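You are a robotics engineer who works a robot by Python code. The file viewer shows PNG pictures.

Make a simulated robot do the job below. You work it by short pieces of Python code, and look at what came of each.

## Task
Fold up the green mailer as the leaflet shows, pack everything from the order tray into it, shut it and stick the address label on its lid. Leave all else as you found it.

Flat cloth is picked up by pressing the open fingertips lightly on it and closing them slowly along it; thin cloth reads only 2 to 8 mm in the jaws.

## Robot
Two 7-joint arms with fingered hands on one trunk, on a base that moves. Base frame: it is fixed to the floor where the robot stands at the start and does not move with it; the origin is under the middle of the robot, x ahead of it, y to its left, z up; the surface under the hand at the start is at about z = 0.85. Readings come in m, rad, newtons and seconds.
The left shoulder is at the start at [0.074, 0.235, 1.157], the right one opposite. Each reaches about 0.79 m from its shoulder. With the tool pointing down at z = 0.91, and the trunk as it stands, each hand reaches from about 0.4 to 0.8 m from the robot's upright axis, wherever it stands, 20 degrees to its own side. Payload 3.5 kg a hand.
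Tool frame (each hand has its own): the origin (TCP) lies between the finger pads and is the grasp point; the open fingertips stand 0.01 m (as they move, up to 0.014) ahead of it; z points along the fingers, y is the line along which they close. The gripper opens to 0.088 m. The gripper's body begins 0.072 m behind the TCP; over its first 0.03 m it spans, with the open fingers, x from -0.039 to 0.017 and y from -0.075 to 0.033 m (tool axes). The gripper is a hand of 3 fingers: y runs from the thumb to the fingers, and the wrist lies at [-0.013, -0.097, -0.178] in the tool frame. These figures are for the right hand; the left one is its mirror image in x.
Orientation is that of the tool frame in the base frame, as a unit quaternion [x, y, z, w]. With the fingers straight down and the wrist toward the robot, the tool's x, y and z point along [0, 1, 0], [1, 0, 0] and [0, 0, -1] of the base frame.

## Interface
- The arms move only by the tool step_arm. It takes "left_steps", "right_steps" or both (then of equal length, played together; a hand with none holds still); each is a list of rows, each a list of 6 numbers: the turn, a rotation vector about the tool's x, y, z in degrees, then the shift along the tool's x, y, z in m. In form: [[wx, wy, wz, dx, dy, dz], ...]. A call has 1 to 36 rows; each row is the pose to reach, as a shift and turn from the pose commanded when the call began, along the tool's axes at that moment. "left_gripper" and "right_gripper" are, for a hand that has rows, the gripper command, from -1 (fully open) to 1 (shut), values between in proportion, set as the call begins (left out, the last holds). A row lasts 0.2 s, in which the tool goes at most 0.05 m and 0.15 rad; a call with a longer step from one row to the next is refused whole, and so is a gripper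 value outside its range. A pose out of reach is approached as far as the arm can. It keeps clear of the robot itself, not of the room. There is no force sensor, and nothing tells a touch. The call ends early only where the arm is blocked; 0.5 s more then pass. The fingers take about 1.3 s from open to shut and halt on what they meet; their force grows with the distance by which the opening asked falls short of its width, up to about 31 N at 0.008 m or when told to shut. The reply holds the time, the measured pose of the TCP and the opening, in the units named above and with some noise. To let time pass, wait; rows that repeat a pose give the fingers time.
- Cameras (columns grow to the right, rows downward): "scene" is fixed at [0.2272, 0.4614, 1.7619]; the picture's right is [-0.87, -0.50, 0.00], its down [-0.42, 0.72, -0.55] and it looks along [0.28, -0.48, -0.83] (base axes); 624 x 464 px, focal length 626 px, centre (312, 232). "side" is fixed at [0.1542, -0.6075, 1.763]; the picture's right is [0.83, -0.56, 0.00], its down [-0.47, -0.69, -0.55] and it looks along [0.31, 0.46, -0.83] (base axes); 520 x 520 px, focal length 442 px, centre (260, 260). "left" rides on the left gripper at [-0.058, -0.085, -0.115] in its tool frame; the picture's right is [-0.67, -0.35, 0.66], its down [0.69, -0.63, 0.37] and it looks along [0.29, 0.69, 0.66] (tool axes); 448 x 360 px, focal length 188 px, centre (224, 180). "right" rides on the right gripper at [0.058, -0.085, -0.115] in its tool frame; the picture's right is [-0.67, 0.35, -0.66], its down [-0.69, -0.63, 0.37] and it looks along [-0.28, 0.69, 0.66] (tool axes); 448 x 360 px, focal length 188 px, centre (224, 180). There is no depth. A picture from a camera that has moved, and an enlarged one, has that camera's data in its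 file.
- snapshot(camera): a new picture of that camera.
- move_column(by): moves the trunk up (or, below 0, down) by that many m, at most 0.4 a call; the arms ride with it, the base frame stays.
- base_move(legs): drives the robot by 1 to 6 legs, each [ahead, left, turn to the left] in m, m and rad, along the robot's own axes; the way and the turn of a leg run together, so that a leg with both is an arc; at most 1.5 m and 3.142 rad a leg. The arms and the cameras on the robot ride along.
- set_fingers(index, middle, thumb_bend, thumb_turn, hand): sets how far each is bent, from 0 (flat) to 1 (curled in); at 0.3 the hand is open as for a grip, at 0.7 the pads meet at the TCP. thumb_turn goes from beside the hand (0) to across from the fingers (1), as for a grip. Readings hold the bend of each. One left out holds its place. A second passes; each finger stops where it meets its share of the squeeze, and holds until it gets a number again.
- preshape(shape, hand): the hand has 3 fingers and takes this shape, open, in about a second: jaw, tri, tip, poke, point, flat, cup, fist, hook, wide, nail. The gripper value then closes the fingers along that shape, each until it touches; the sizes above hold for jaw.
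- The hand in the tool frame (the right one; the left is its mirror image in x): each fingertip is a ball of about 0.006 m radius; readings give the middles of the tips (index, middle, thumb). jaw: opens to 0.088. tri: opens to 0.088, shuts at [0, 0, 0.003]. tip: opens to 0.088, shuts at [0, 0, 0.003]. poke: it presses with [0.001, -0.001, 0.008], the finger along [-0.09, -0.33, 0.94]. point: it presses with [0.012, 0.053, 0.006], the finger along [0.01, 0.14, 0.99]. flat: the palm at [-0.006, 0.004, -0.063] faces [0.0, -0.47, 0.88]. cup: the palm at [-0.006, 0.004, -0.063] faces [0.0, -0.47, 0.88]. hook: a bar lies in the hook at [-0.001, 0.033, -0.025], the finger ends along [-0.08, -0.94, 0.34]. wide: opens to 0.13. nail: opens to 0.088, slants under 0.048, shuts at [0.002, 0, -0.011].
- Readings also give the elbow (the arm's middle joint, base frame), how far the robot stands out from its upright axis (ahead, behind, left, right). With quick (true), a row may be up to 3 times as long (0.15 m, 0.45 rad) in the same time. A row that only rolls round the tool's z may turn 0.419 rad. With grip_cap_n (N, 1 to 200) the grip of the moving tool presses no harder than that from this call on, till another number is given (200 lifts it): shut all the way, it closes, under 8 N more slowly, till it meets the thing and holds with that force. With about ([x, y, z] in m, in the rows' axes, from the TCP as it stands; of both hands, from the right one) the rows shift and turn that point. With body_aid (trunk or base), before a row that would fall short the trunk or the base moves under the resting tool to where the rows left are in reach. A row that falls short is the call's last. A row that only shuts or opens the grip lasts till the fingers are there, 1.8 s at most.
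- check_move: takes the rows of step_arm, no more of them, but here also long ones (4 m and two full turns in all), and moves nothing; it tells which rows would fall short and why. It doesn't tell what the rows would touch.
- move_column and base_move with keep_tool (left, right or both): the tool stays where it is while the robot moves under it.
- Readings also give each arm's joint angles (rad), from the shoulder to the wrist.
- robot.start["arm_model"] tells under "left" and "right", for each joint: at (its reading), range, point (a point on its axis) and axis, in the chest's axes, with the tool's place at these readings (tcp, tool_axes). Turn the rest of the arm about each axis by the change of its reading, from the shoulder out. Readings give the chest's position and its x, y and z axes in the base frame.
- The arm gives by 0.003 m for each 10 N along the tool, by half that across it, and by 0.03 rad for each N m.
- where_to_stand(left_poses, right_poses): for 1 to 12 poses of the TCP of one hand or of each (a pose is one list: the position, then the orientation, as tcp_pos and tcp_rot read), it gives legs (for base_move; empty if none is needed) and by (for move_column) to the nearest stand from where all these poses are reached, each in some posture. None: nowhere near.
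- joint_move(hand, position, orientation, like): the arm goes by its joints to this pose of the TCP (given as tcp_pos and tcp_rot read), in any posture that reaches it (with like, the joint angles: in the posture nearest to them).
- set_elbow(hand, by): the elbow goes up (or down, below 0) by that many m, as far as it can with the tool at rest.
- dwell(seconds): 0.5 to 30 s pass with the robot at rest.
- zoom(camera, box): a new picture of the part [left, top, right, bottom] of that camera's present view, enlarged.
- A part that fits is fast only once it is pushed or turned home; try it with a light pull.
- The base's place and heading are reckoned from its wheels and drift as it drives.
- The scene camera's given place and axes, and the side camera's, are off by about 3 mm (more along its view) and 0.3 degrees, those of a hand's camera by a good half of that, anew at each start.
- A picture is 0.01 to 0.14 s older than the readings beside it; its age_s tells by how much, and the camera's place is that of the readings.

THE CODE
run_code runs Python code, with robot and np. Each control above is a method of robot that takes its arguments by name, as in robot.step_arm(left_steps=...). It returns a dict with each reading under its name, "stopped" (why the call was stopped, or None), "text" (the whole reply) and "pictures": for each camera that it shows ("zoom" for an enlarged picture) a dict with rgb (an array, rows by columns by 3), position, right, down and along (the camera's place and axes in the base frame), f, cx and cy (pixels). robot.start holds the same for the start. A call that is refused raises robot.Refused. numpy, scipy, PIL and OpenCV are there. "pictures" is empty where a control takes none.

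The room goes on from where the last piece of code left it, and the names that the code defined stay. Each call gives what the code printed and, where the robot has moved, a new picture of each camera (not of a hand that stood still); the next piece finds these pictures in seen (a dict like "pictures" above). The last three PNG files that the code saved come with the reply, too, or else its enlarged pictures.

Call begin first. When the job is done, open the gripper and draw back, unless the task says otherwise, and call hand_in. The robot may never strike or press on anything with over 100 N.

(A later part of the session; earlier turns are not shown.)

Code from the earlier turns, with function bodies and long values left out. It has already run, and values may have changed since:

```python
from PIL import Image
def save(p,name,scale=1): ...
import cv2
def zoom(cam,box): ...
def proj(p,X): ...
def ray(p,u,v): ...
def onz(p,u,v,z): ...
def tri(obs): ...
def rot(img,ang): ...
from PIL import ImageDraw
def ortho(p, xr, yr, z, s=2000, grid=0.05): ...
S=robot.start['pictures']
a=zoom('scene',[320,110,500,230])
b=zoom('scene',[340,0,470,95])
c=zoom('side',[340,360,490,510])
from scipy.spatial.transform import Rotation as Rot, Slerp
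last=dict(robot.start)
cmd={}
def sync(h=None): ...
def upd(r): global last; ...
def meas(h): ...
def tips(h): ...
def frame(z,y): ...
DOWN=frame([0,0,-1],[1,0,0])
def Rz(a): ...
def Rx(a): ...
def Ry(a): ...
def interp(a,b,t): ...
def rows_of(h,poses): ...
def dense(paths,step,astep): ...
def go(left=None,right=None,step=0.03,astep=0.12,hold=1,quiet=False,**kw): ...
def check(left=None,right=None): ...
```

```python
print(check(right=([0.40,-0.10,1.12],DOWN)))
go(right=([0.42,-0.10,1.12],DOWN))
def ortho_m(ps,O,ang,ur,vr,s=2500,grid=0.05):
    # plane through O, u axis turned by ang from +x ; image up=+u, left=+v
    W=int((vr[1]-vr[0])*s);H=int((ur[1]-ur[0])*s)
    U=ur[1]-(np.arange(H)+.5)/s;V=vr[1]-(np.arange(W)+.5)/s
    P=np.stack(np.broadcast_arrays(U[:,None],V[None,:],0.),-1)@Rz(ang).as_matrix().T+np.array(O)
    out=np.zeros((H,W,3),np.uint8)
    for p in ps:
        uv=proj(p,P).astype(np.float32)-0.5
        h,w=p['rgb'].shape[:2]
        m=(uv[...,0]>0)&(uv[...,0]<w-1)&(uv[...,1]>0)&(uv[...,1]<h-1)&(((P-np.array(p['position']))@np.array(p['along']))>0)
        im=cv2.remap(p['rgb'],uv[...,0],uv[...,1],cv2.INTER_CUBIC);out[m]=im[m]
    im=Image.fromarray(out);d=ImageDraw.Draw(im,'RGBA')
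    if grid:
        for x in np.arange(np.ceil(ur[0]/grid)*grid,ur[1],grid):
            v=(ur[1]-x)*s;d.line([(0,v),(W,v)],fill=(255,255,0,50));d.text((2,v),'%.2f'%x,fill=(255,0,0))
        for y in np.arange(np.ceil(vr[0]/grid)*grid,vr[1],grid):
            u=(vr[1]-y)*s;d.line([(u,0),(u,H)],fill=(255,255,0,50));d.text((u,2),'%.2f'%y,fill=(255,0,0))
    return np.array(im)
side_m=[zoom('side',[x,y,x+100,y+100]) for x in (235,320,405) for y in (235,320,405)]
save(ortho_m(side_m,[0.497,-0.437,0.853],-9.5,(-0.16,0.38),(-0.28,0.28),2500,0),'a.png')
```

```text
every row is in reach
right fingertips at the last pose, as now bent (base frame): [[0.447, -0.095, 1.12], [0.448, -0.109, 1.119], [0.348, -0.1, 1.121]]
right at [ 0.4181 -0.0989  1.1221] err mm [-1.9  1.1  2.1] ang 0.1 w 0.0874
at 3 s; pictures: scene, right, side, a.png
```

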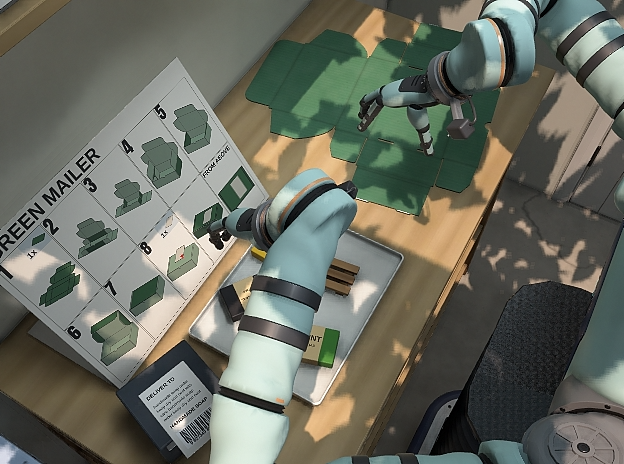

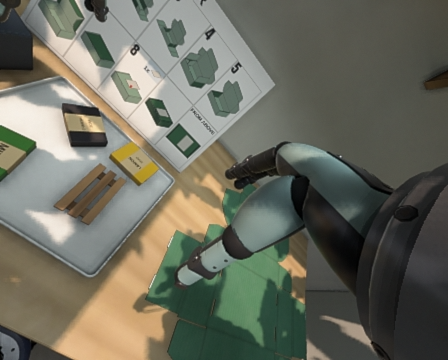

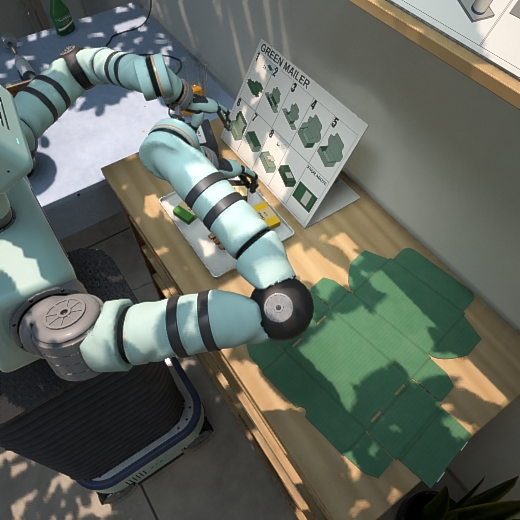

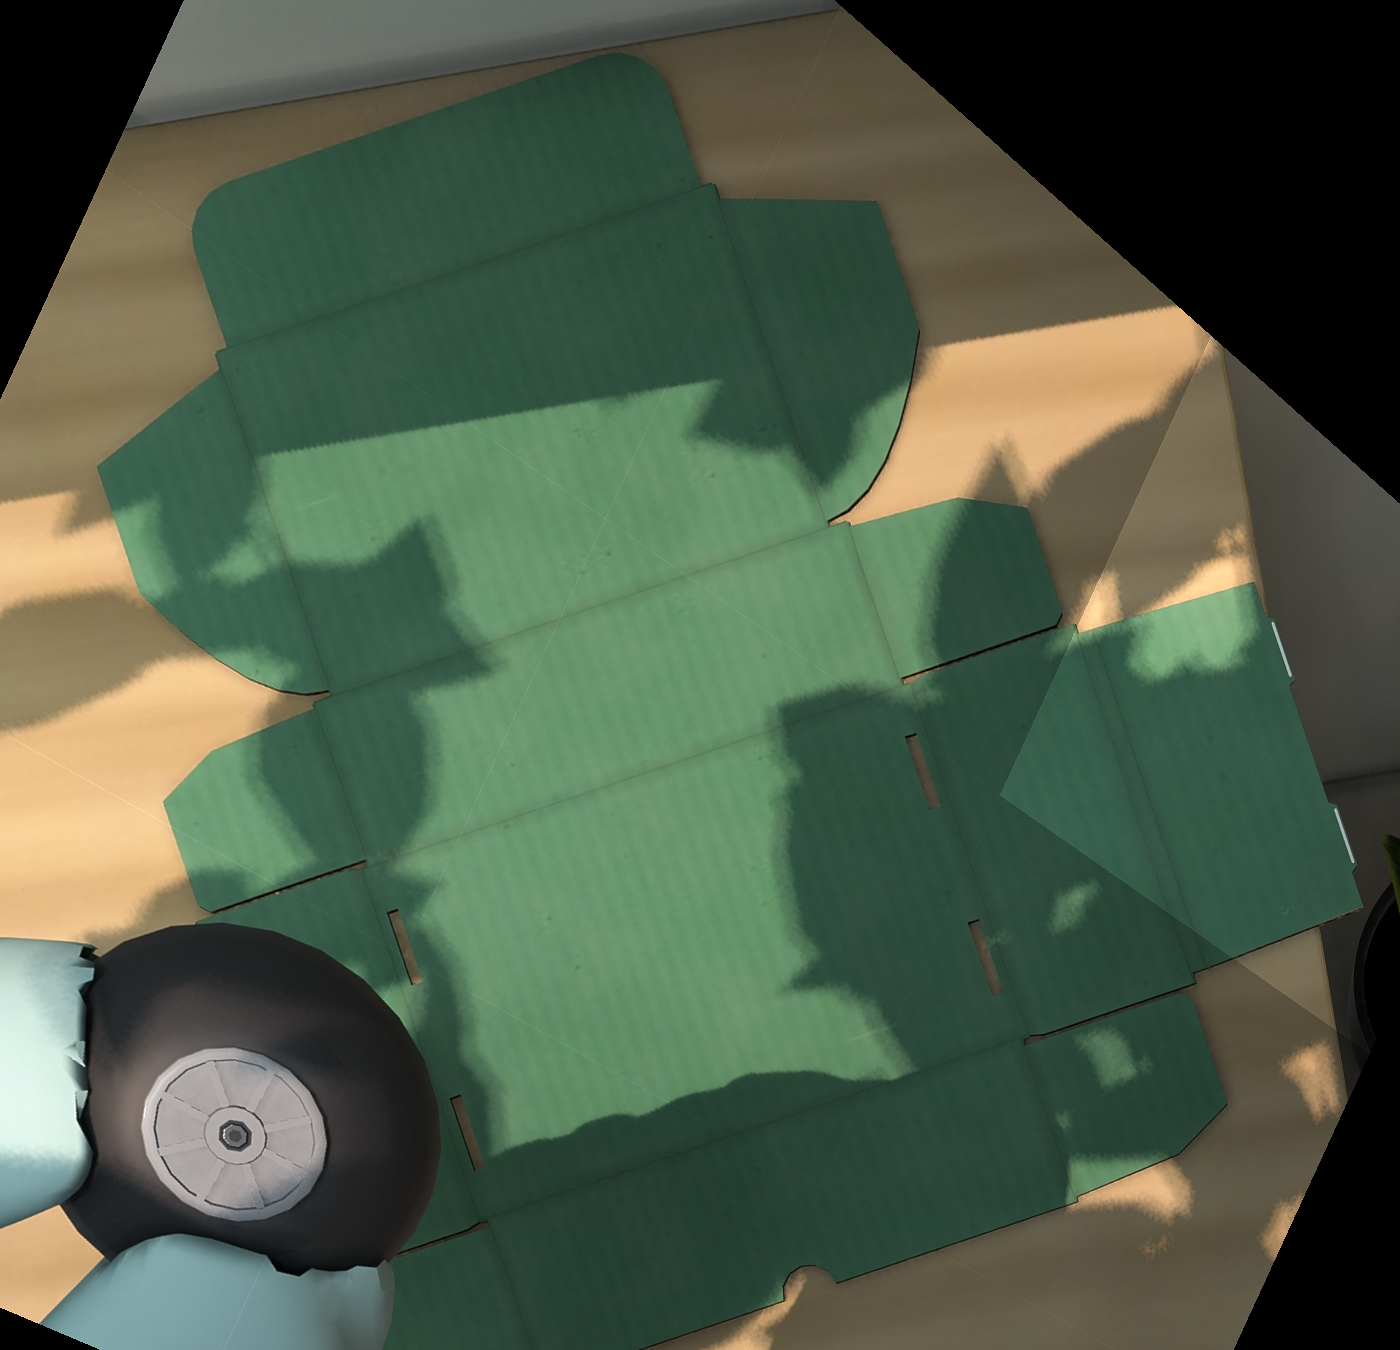

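```python
save(ortho_m(side_m,[0.497,-0.437,0.853],9.0,(-0.16,0.38),(-0.28,0.28),2500,0),'a.png')
r=upd(robot.dwell(seconds=0.5)); print(r['text'])
```

```text
time: 3.2
left_tcp_pos: [0.508, 0.1313, 1.0693]
left_tcp_rot: [0.707, 0.707, -0.001, 0.0]
left_grip_width: 0.0876
left_shape: jaw
left_bend: [0.3, 0.3, 0.3, 0.97]
left_fingertips: [[-0.0055, 0.049, 0.0017], [0.009, 0.0507, 0.0034], [0.0001, -0.0502, 0.0012]]
left_joint angles: [1.445, 0.984, -0.836, 2.039, 1.787, -2.096, 1.944]
left_elbow: [0.3275, 0.4048, 1.1596]
right_tcp_pos: [0.4181, -0.0988, 1.1221]
right_tcp_rot: [0.707, 0.707, 0.0, -0.001]
right_grip_width: 0.0874
right_shape: jaw
right_bend: [0.3, 0.3, 0.3, 0.97]
right_fingertips: [[0.0047, 0.0487, 0.0018], [-0.0096, 0.0505, 0.0026], [-0.0006, -0.0507, 0.0007]]
right_joint angles: [1.653, 0.965, -0.812, 2.241, 2.231, -2.416, 2.435]
right_elbow: [0.3324, -0.3818, 1.2116]
trunk travel left (down, up): [-0.225, 0.23]
robot x, y, heading: [-0.0011, 0.0005, 0.001]
stands out: [0.572, 0.23, 0.474, 0.453]
chest position: [0.0172, -0.0001, 1.1456]
chest axes: [[0.9893, 0.0, -0.1456], [0.0, 1.0, -0.0001], [0.1456, 0.0001, 0.9893]]
at 3 s; pictures: scene, side, a.png
```

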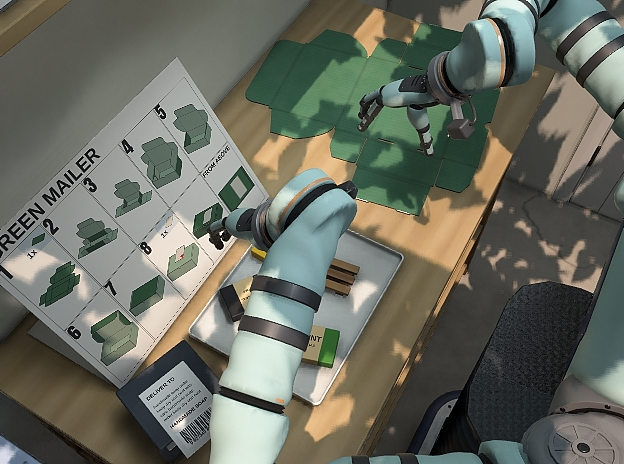

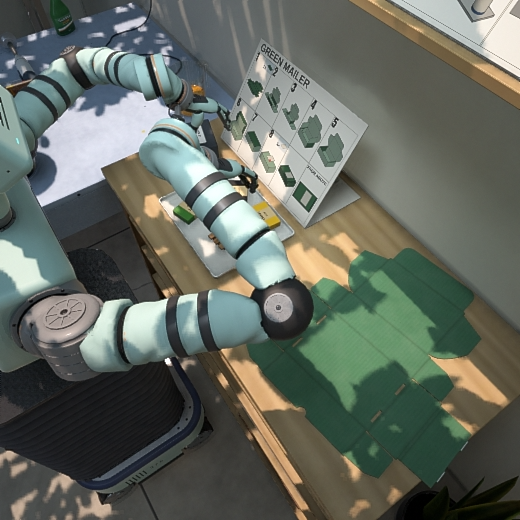

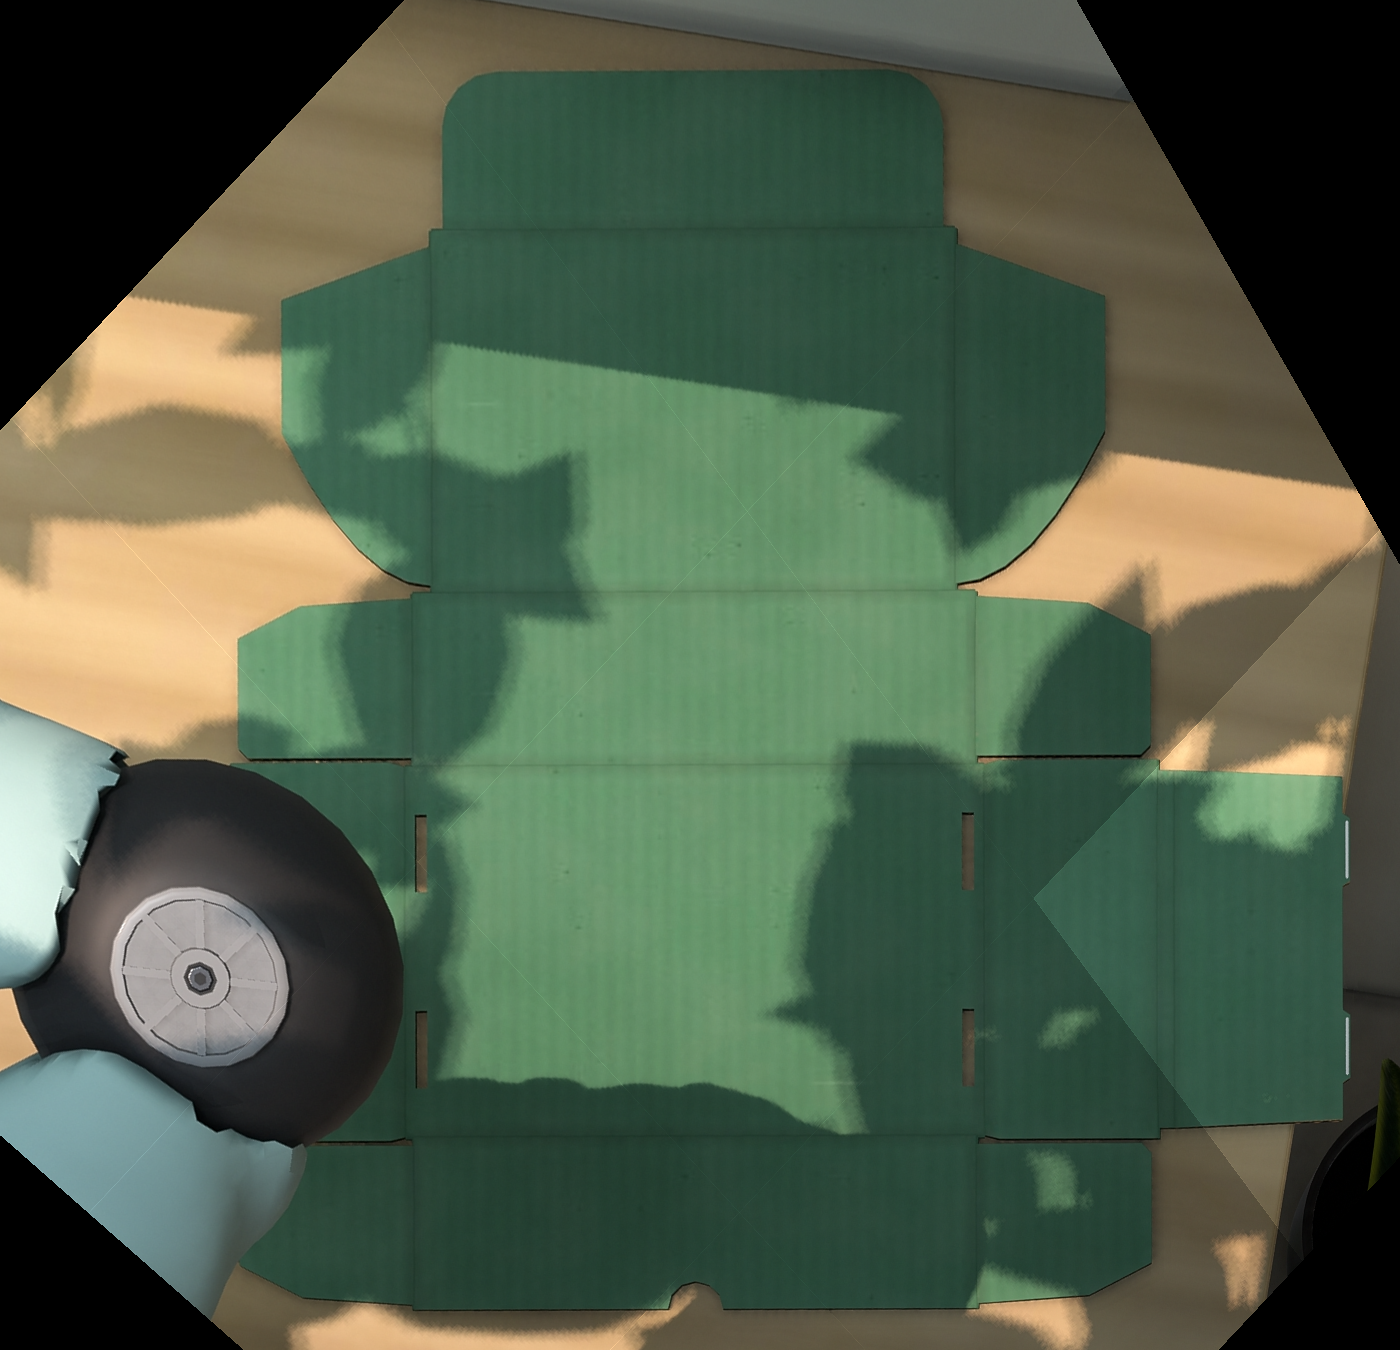

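```python
sync()
go(right=([0.50,-0.22,1.10],DOWN),left=([0.50,0.20,1.10],DOWN))
r=upd(robot.base_move(legs=[[-0.10,0,0],[0,-0.41,0]])); print(r['text']); sync()
```

```text
left at [0.4993 0.1986 1.1004] err mm [-0.7 -1.4  0.4] ang 0.1 w 0.0876
right at [ 0.4994 -0.2201  1.1011] err mm [-0.6 -0.1  1.1] ang 0.1 w 0.0874
time: 8.9
left_tcp_pos: [0.3992, -0.1992, 1.1004]
left_tcp_rot: [0.702, 0.712, -0.002, 0.0]
left_grip_width: 0.0876
left_shape: jaw
left_bend: [0.3, 0.3, 0.3, 0.97]
left_fingertips: [[-0.0055, 0.049, 0.0017], [0.009, 0.0507, 0.0034], [0.0001, -0.0502, 0.0012]]
left_joint angles: [1.377, 1.187, -0.707, 2.07, 1.878, -2.033, 1.772]
left_elbow: [0.1772, 0.0505, 1.1742]
right_tcp_pos: [0.4076, -0.6189, 1.1016]
right_tcp_rot: [0.702, 0.712, -0.002, 0.001]
right_grip_width: 0.0874
right_shape: jaw
right_bend: [0.3, 0.3, 0.3, 0.97]
right_fingertips: [[0.0047, 0.0487, 0.0018], [-0.0096, 0.0505, 0.0026], [-0.0006, -0.0507, 0.0007]]
right_joint angles: [1.154, 1.004, -0.356, 2.058, 1.955, -2.409, 1.833]
right_elbow: [0.2061, -0.8396, 1.1089]
trunk travel left (down, up): [-0.226, 0.229]
robot x, y, heading: [-0.0958, -0.4109, 0.011]
stands out: [0.565, 0.236, 0.525, 0.51]
chest position: [-0.0808, -0.4049, 1.1481]
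chest axes: [[0.9897, 0.0139, -0.1424], [-0.0143, 0.9999, -0.0019], [0.1423, 0.004, 0.9898]]
at 9 s; pictures: scene, right, left, side
```

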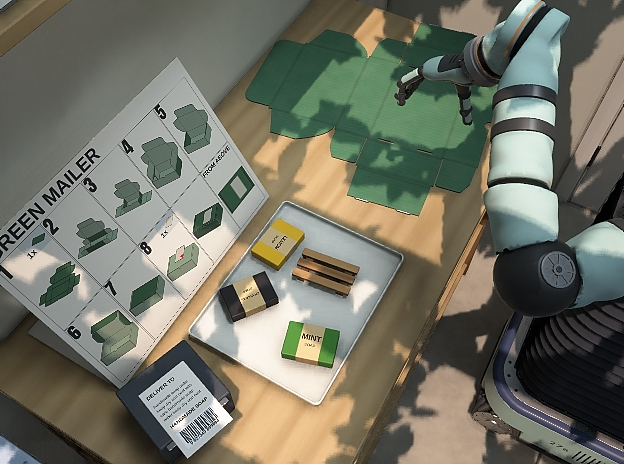

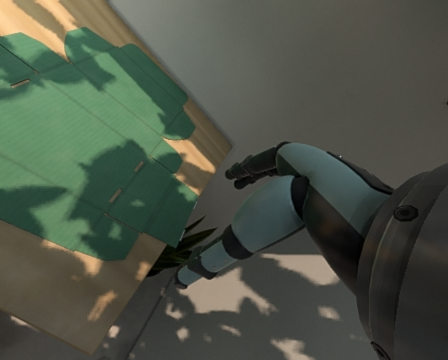

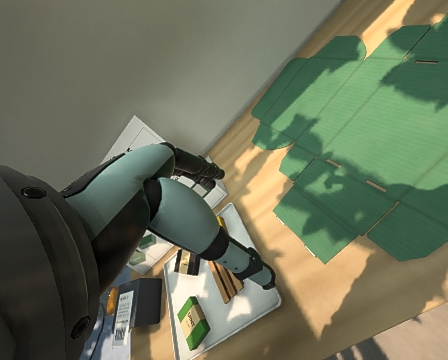

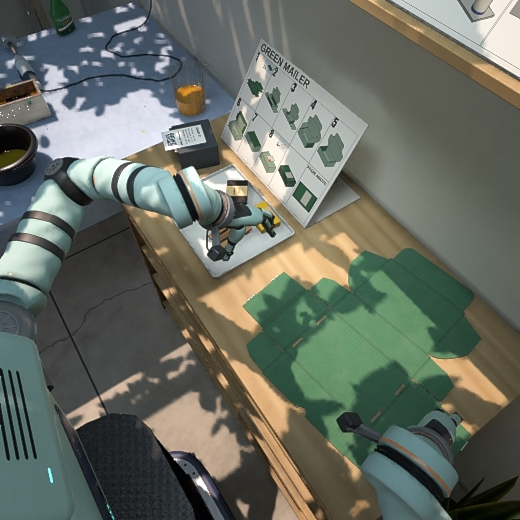

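```python
tray_sc=zoom('scene',[180,190,410,410]); lab_sc=zoom('scene',[105,335,250,464]); lab_sd=zoom('side',[150,105,230,185])
save(tray_sc,'a.png',1.6);save(lab_sc,'b.png',1.5);save(lab_sd,'c.png',1.5)
REF={k:v for k,v in seen.items()}
```

```text
at 9 s; pictures: a.png, b.png, c.png
```

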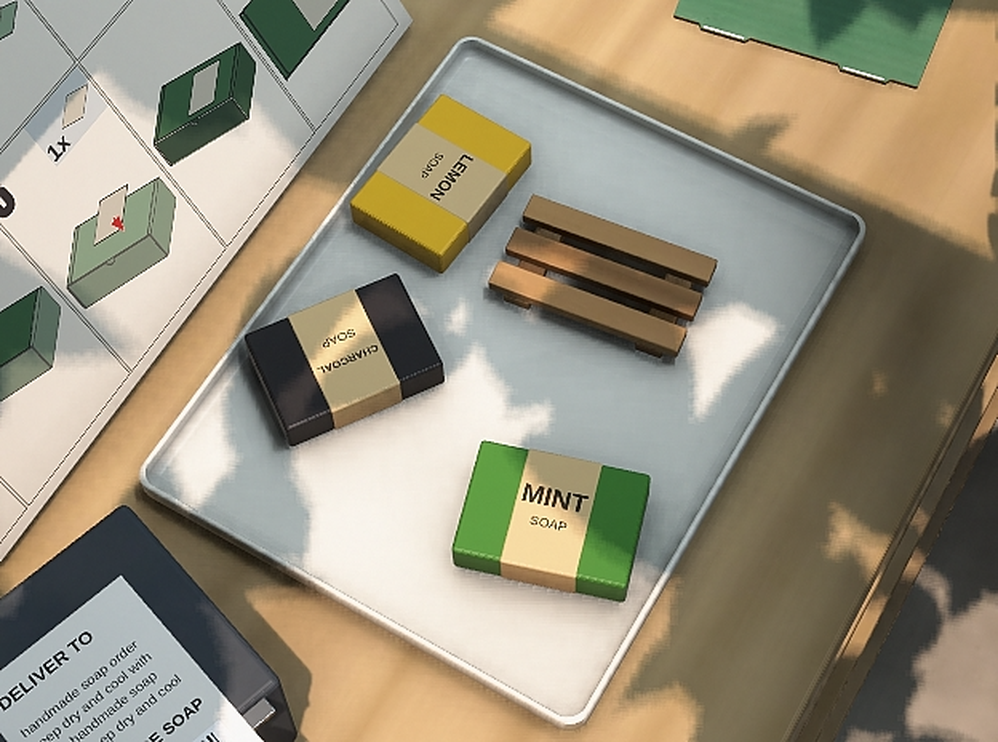

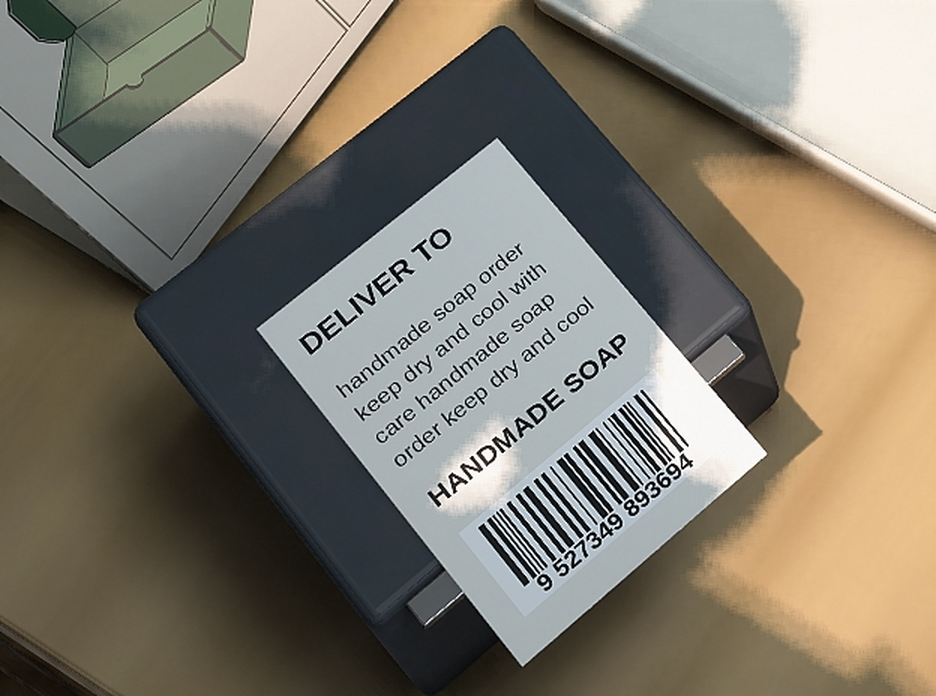

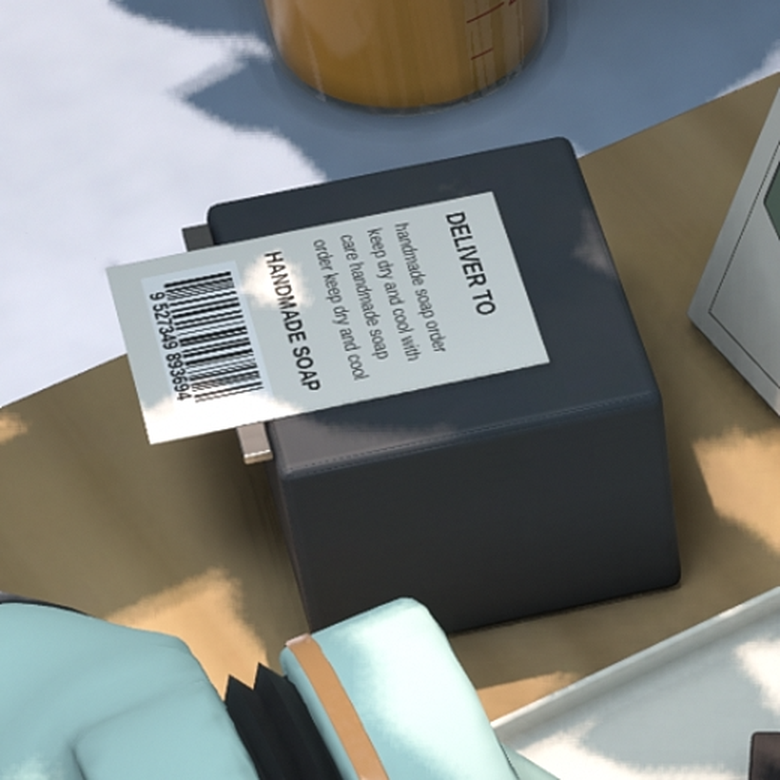

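```python
# right hand side-on to the left hand's camera
go(right=([0.47,-0.47,1.02],DOWN),left=([0.42,-0.27,1.0],DOWN))
def shape(h,s):
    r=upd(robot.preshape(shape=s,hand=h));print(h,s,last[h+'_bend'],last[h+'_fingertips'],last[h+'_grip_width'])
def grip(h,g,n=1,**kw):
    r=upd(robot.step_arm(**{h+'_steps':[[0,0,0,0,0,0]]*n,h+'_gripper':g},**kw));print(h,'grip',g,last[h+'_bend'],last[h+'_fingertips'],last[h+'_grip_width']);return r
def snap(c): 
    r=robot.snapshot(camera=c);return r['pictures'][c]
def zoomat(cam,X,half,p=None):
    p=p or snap(cam);u,v=proj(p,X);h,w=p['rgb'].shape[:2]
    hx=half*w/h
    u=np.clip(u,hx,w-hx);v=np.clip(v,half,h-half)
    return zoom(cam,[u-hx,v-half,u+hx,v+half])
def tile(ims,cols=2):
    ims=[i['rgb'] if isinstance(i,dict) else i for i in ims]
    H=max(i.shape[0] for i in ims);W=max(i.shape[1] for i in ims);rows=(len(ims)+cols-1)//cols
    o=np.zeros((H*rows,W*cols,3),np.uint8)
    for k,i in enumerate(ims): o[k//cols*H:k//cols*H+i.shape[0],k%cols*W:k%cols*W+i.shape[1]]=i
    return o
ims=[]
for s,g in [('nail',None),('nail',0.0),('nail',1),('poke',None),('point',None),('flat',None)]:
    if g is None: shape('right',s)
    else: grip('right',g)
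    ims.append(zoomat('left',meas('right')[0]+[0,0,0.03],75))
save(tile(ims,3),'a.png')
```

```text
left at [ 0.4204 -0.2719  0.9983] err mm [ 0.4 -1.9 -1.7] ang 0.5 w 0.0876
right at [ 0.4702 -0.4713  1.0198] err mm [ 0.2 -1.3 -0.2] ang 0.4 w 0.0874
right nail [0.3, 0.91, 0.33, 0.97] [[0.0014, 0.0492, 0.0022], [-0.007, -0.0035, -0.0371], [-0.0006, -0.0507, 0.0007]] 0.0882
right grip 0.0 [0.58, 0.93, 0.38, 1.0] [[-0.0001, 0.0271, -0.0114], [-0.0082, -0.0033, -0.0401], [-0.0007, -0.0282, -0.0109]] 0.0426
right grip 1 [0.76, 0.93, 0.55, 1.0] [[0.0028, 0.0041, -0.0104], [-0.0082, -0.0033, -0.0401], [0.0014, -0.0061, -0.0113]] 0.0004
right poke [0.69, 0.92, 1.0, 0.92] [[0.0014, 0.004, 0.0045], [-0.0085, -0.0023, -0.0382], [0.0097, 0.0021, -0.0324]] 0.0004
right point [0.26, 0.98, 0.98, 0.59] [[0.0116, 0.0562, -0.0009], [-0.0073, -0.0055, -0.0459], [0.0166, 0.0281, -0.023]] 0.0004
right flat [0.02, 0.07, 0.33, 0.25] [[0.0103, 0.0794, -0.0186], [-0.0084, 0.0811, -0.0076], [0.0356, 0.0473, -0.0391]] 0.0809
at 21 s; pictures: scene, right, left, side, a.png
```

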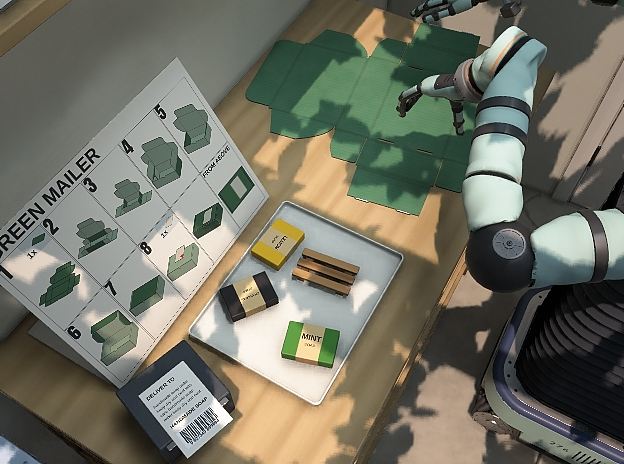

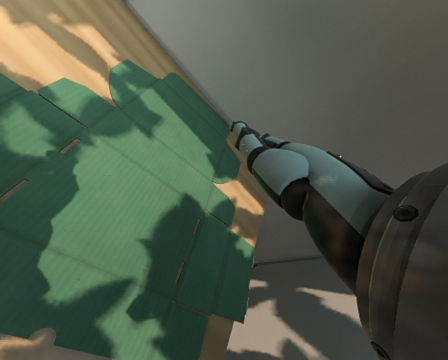

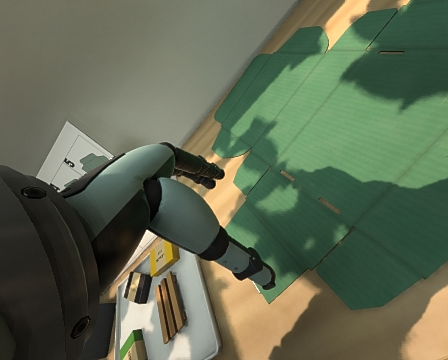

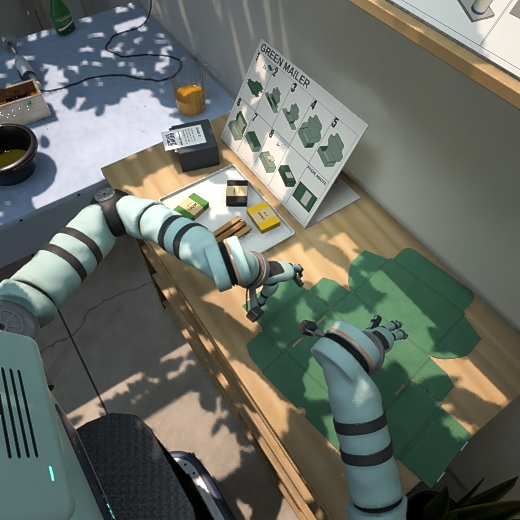

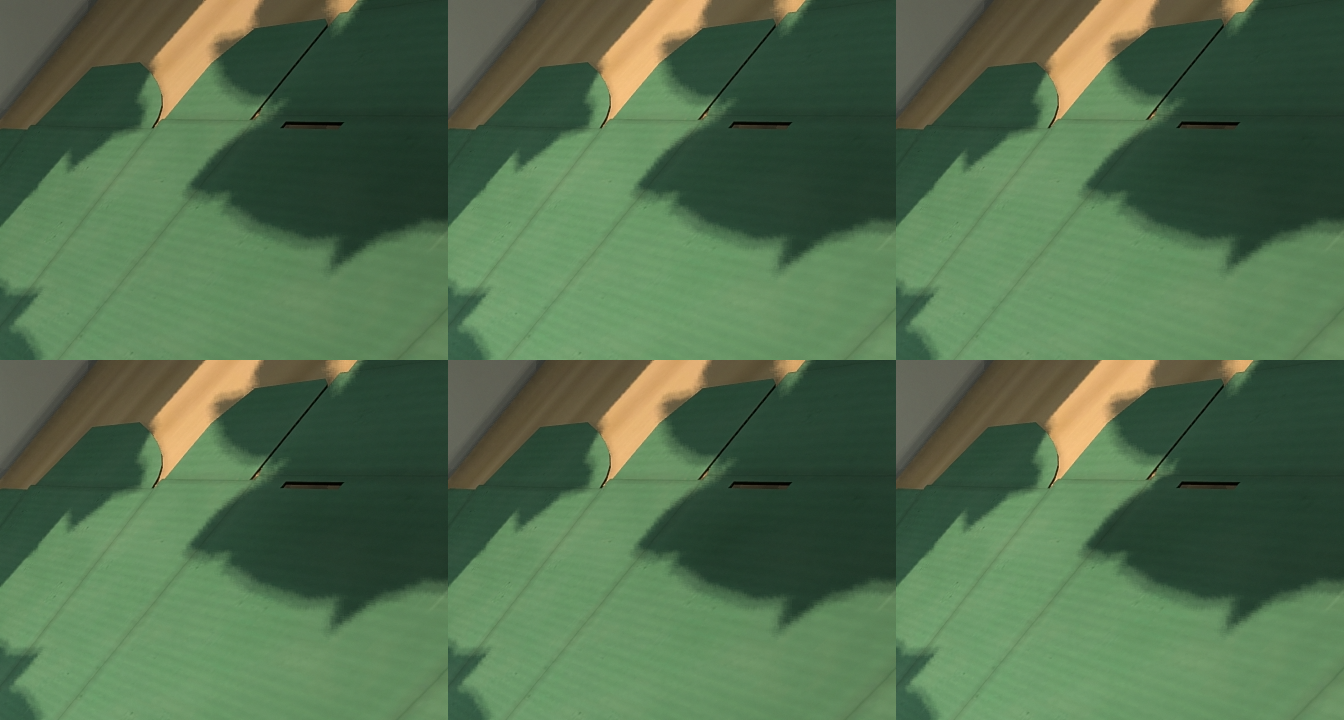

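```python
sync()
shape('right','jaw')
L=([0.50,-0.29,1.0],Rz(-75)*Ry(-20)*DOWN)
print(check(left=L))
go(right=([0.47,-0.47,0.98],DOWN),left=L)
ims=[]
for s,g in [('jaw',None),('jaw',1),('nail',0.0),('nail',1),('poke',None),('point',None)]:
    if g is None: shape('right',s)
    else:
        if last['right_shape']!=s: shape('right',s)
        grip('right',g)
    ims.append(zoomat('left',meas('right')[0]+[0,0,0.04],60))
save(tile(ims,3),'a.png')
```

```text
right jaw [0.28, 0.28, 0.33, 0.88] [[0.0064, 0.0525, 0.0013], [-0.0092, 0.0533, 0.0021], [0.0067, -0.0429, 0.0031]] 0.084
every row is in reach
left fingertips at the last pose, as now bent (base frame): [[0.508, -0.336, 1.016], [0.521, -0.334, 1.016], [0.488, -0.245, 0.983]]
left at [ 0.5001 -0.2887  1.0025] err mm [0.1 1.3 2.5] ang 0.4 w 0.0876
right at [ 0.4702 -0.4701  0.9803] err mm [ 0.2 -0.1  0.3] ang 0.2 w 0.0826
right jaw [0.3, 0.3, 0.35, 0.97] [[0.0056, 0.0494, 0.0014], [-0.0089, 0.0492, 0.0026], [0.0, -0.0499, 0.0013]] 0.0826
right grip 1 [0.69, 0.71, 0.7, 1.0] [[0.0046, 0.0034, 0.0042], [-0.0088, 0.0028, 0.004], [0.0002, -0.0065, 0.0037]] 0.0
right nail [0.33, 0.91, 0.32, 0.99] [[0.0011, 0.0457, 0.0032], [-0.0068, -0.0033, -0.0372], [-0.001, -0.0417, 0.0028]] 0.0792
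right grip 0.0 [0.57, 0.93, 0.38, 1.0] [[-0.0005, 0.0288, -0.0113], [-0.0068, -0.0032, -0.039], [-0.0003, -0.0279, -0.0113]] 0.0439
right grip 1 [0.76, 0.93, 0.54, 1.0] [[0.0028, 0.0044, -0.0098], [-0.0069, -0.0031, -0.0397], [0.0025, -0.0064, -0.0115]] 0.0
right poke [0.65, 0.91, 1.0, 0.9] [[0.0009, 0.0064, 0.0051], [-0.008, -0.0028, -0.0367], [0.0113, 0.0016, -0.0316]] 0.0
right point [0.27, 0.96, 0.98, 0.57] [[0.0126, 0.0551, -0.001], [-0.0079, -0.007, -0.0428], [0.0161, 0.029, -0.0235]] 0.0
at 38 s; pictures: scene, right, left, side, a.png
```

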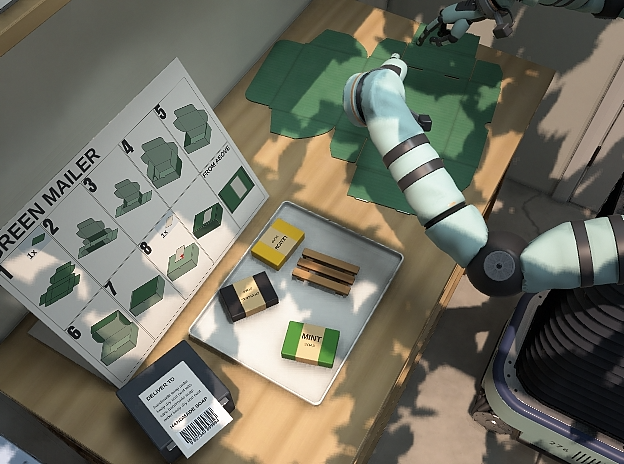

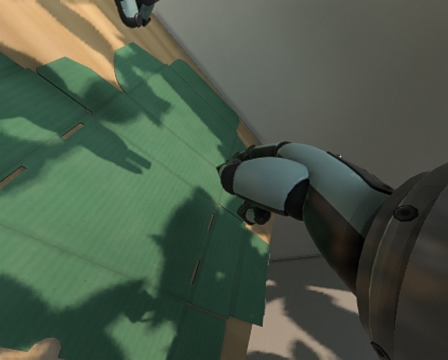

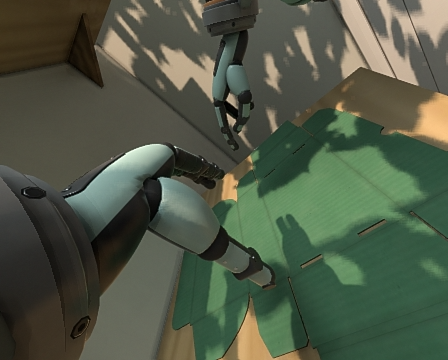

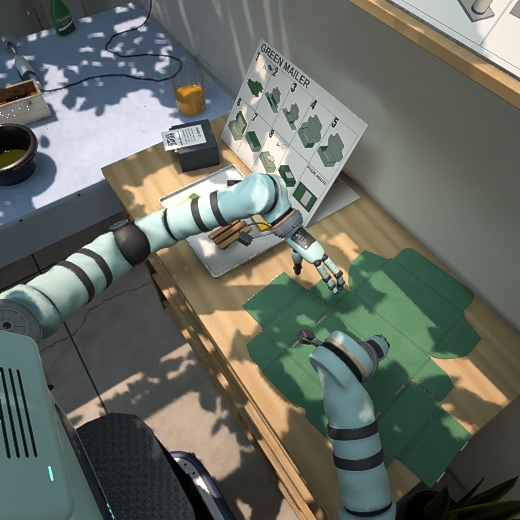

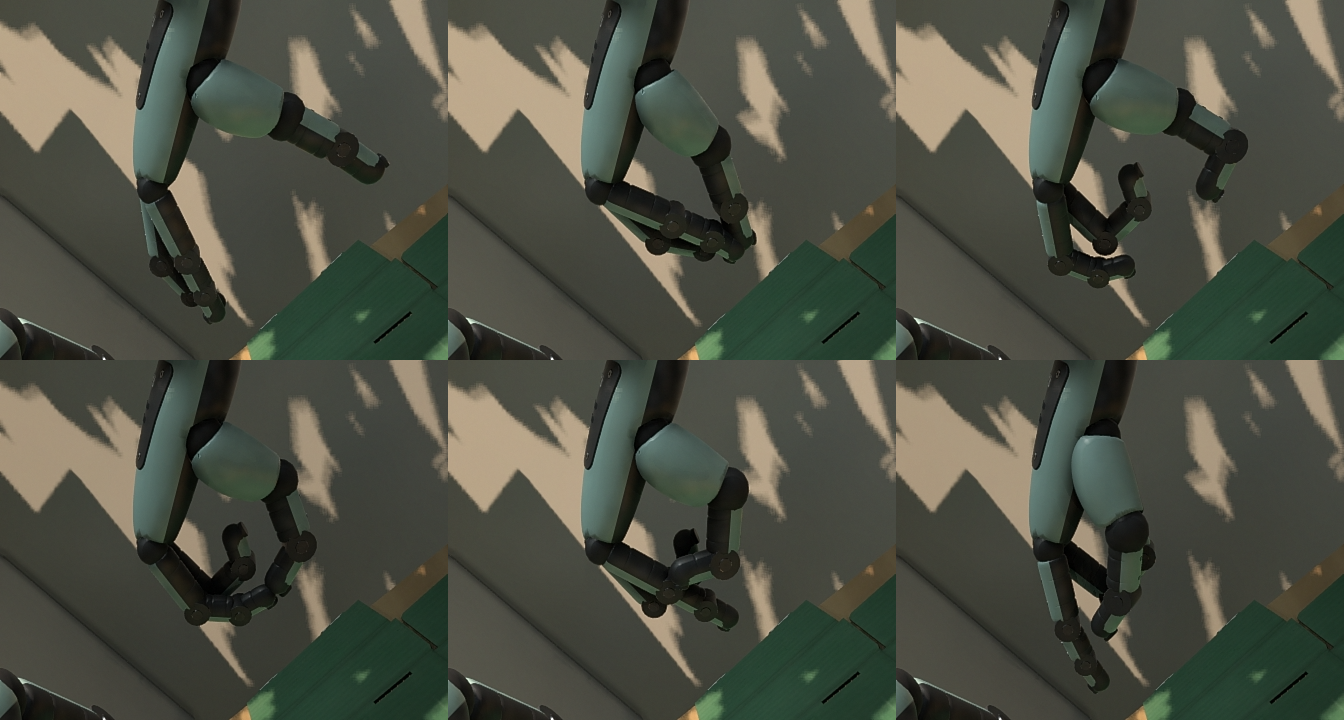

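```python
def rect(ps,O,eu,ev,ur,vr,s=3000,grid=0.02):
    # image right=eu, up=ev
    if isinstance(ps,dict): ps=[ps]
    W=int((ur[1]-ur[0])*s);H=int((vr[1]-vr[0])*s)
    U=ur[0]+(np.arange(W)+.5)/s;V=vr[1]-(np.arange(H)+.5)/s
    P=np.array(O)+U[None,:,None]*np.array(eu)+V[:,None,None]*np.array(ev)
    out=np.zeros((H,W,3),np.uint8)
    for p in ps:
        uv=proj(p,P).astype(np.float32)-0.5
        h,w=p['rgb'].shape[:2]
        m=(uv[...,0]>0)&(uv[...,0]<w-1)&(uv[...,1]>0)&(uv[...,1]<h-1)&(((P-np.array(p['position']))@np.array(p['along']))>0)
        im=cv2.remap(p['rgb'],uv[...,0],uv[...,1],cv2.INTER_CUBIC);out[m]=im[m]
    im=Image.fromarray(out);d=ImageDraw.Draw(im,'RGBA')
    if grid:
        for x in np.arange(np.ceil(vr[0]/grid-1e-6)*grid,vr[1],grid):
            v=(vr[1]-x)*s;d.line([(0,v),(W,v)],fill=(255,255,0,50));d.text((2,v),'%.0f'%(x*1000),fill=(255,60,60))
        for y in np.arange(np.ceil(ur[0]/grid-1e-6)*grid,ur[1],grid):
            u=(y-ur[0])*s;d.line([(u,0),(u,H)],fill=(255,255,0,50));d.text((u,2),'%.0f'%(y*1000),fill=(255,60,60))
    return np.array(im)
def gam(im,g=0.6):
    im=im['rgb'] if isinstance(im,dict) else im
    return (255*(im/255.)**g).astype(np.uint8)
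p,R=meas('right');M=R.as_matrix()
save(tile([gam(rect(i,p,M[:,1],-M[:,2],(-0.08,0.08),(-0.02,0.12),3200)) for i in ims],3),'a.png')
```

```text
at 38 s; pictures: a.png
```

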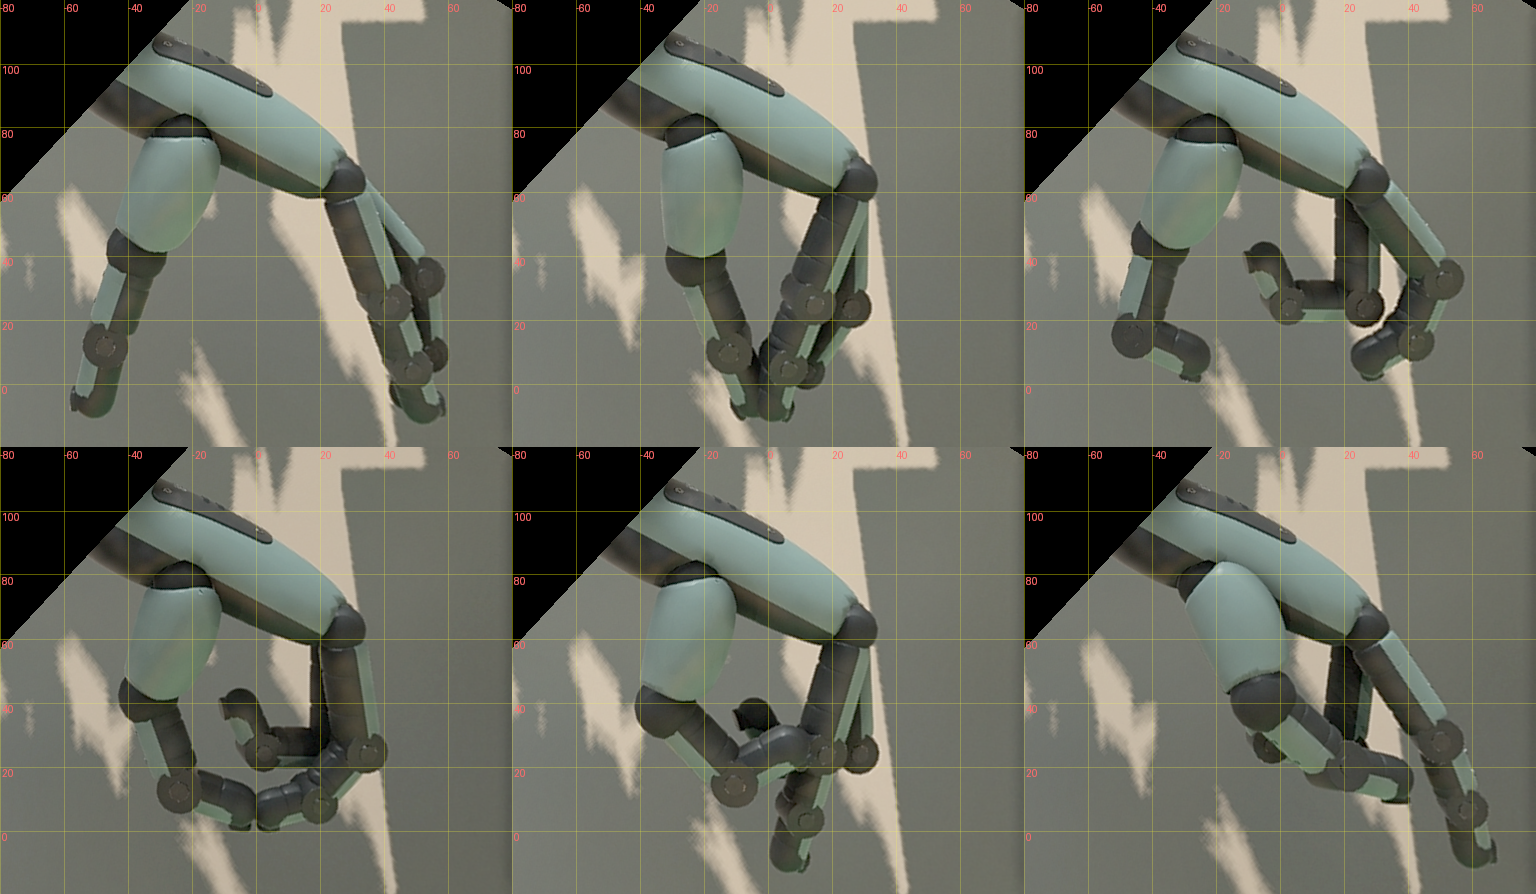

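```python
shape('right','nail');grip('right',0.0);grip('right',0.1)
z=zoomat('left',meas('right')[0]+[0,0,0.012],28)
p,R=meas('right');M=R.as_matrix()
save(gam(rect(z,p,M[:,1],-M[:,2],(-0.055,0.06),(-0.01,0.04),12000,0.005),0.5),'a.png')
z2=zoomat('right',meas('right')[0]+[0,0,0.012],60)
save(gam(z2,0.6),'b.png',2)
```

```text
right nail [0.31, 0.94, 0.34, 0.96] [[0.0006, 0.0495, 0.0022], [-0.0067, -0.0046, -0.041], [0.003, -0.0436, 0.0028]] 0.0756
right grip 0.0 [0.6, 0.93, 0.38, 1.0] [[0.0017, 0.0268, -0.0111], [-0.0069, -0.0034, -0.0392], [0.0005, -0.0277, -0.0106]] 0.0425
right grip 0.1 [0.6, 0.93, 0.39, 1.0] [[0.0017, 0.0268, -0.0111], [-0.0074, -0.0025, -0.0394], [-0.0001, -0.026, -0.0115]] 0.0404
at 42 s; pictures: scene, right, side, a.png, b.png
```

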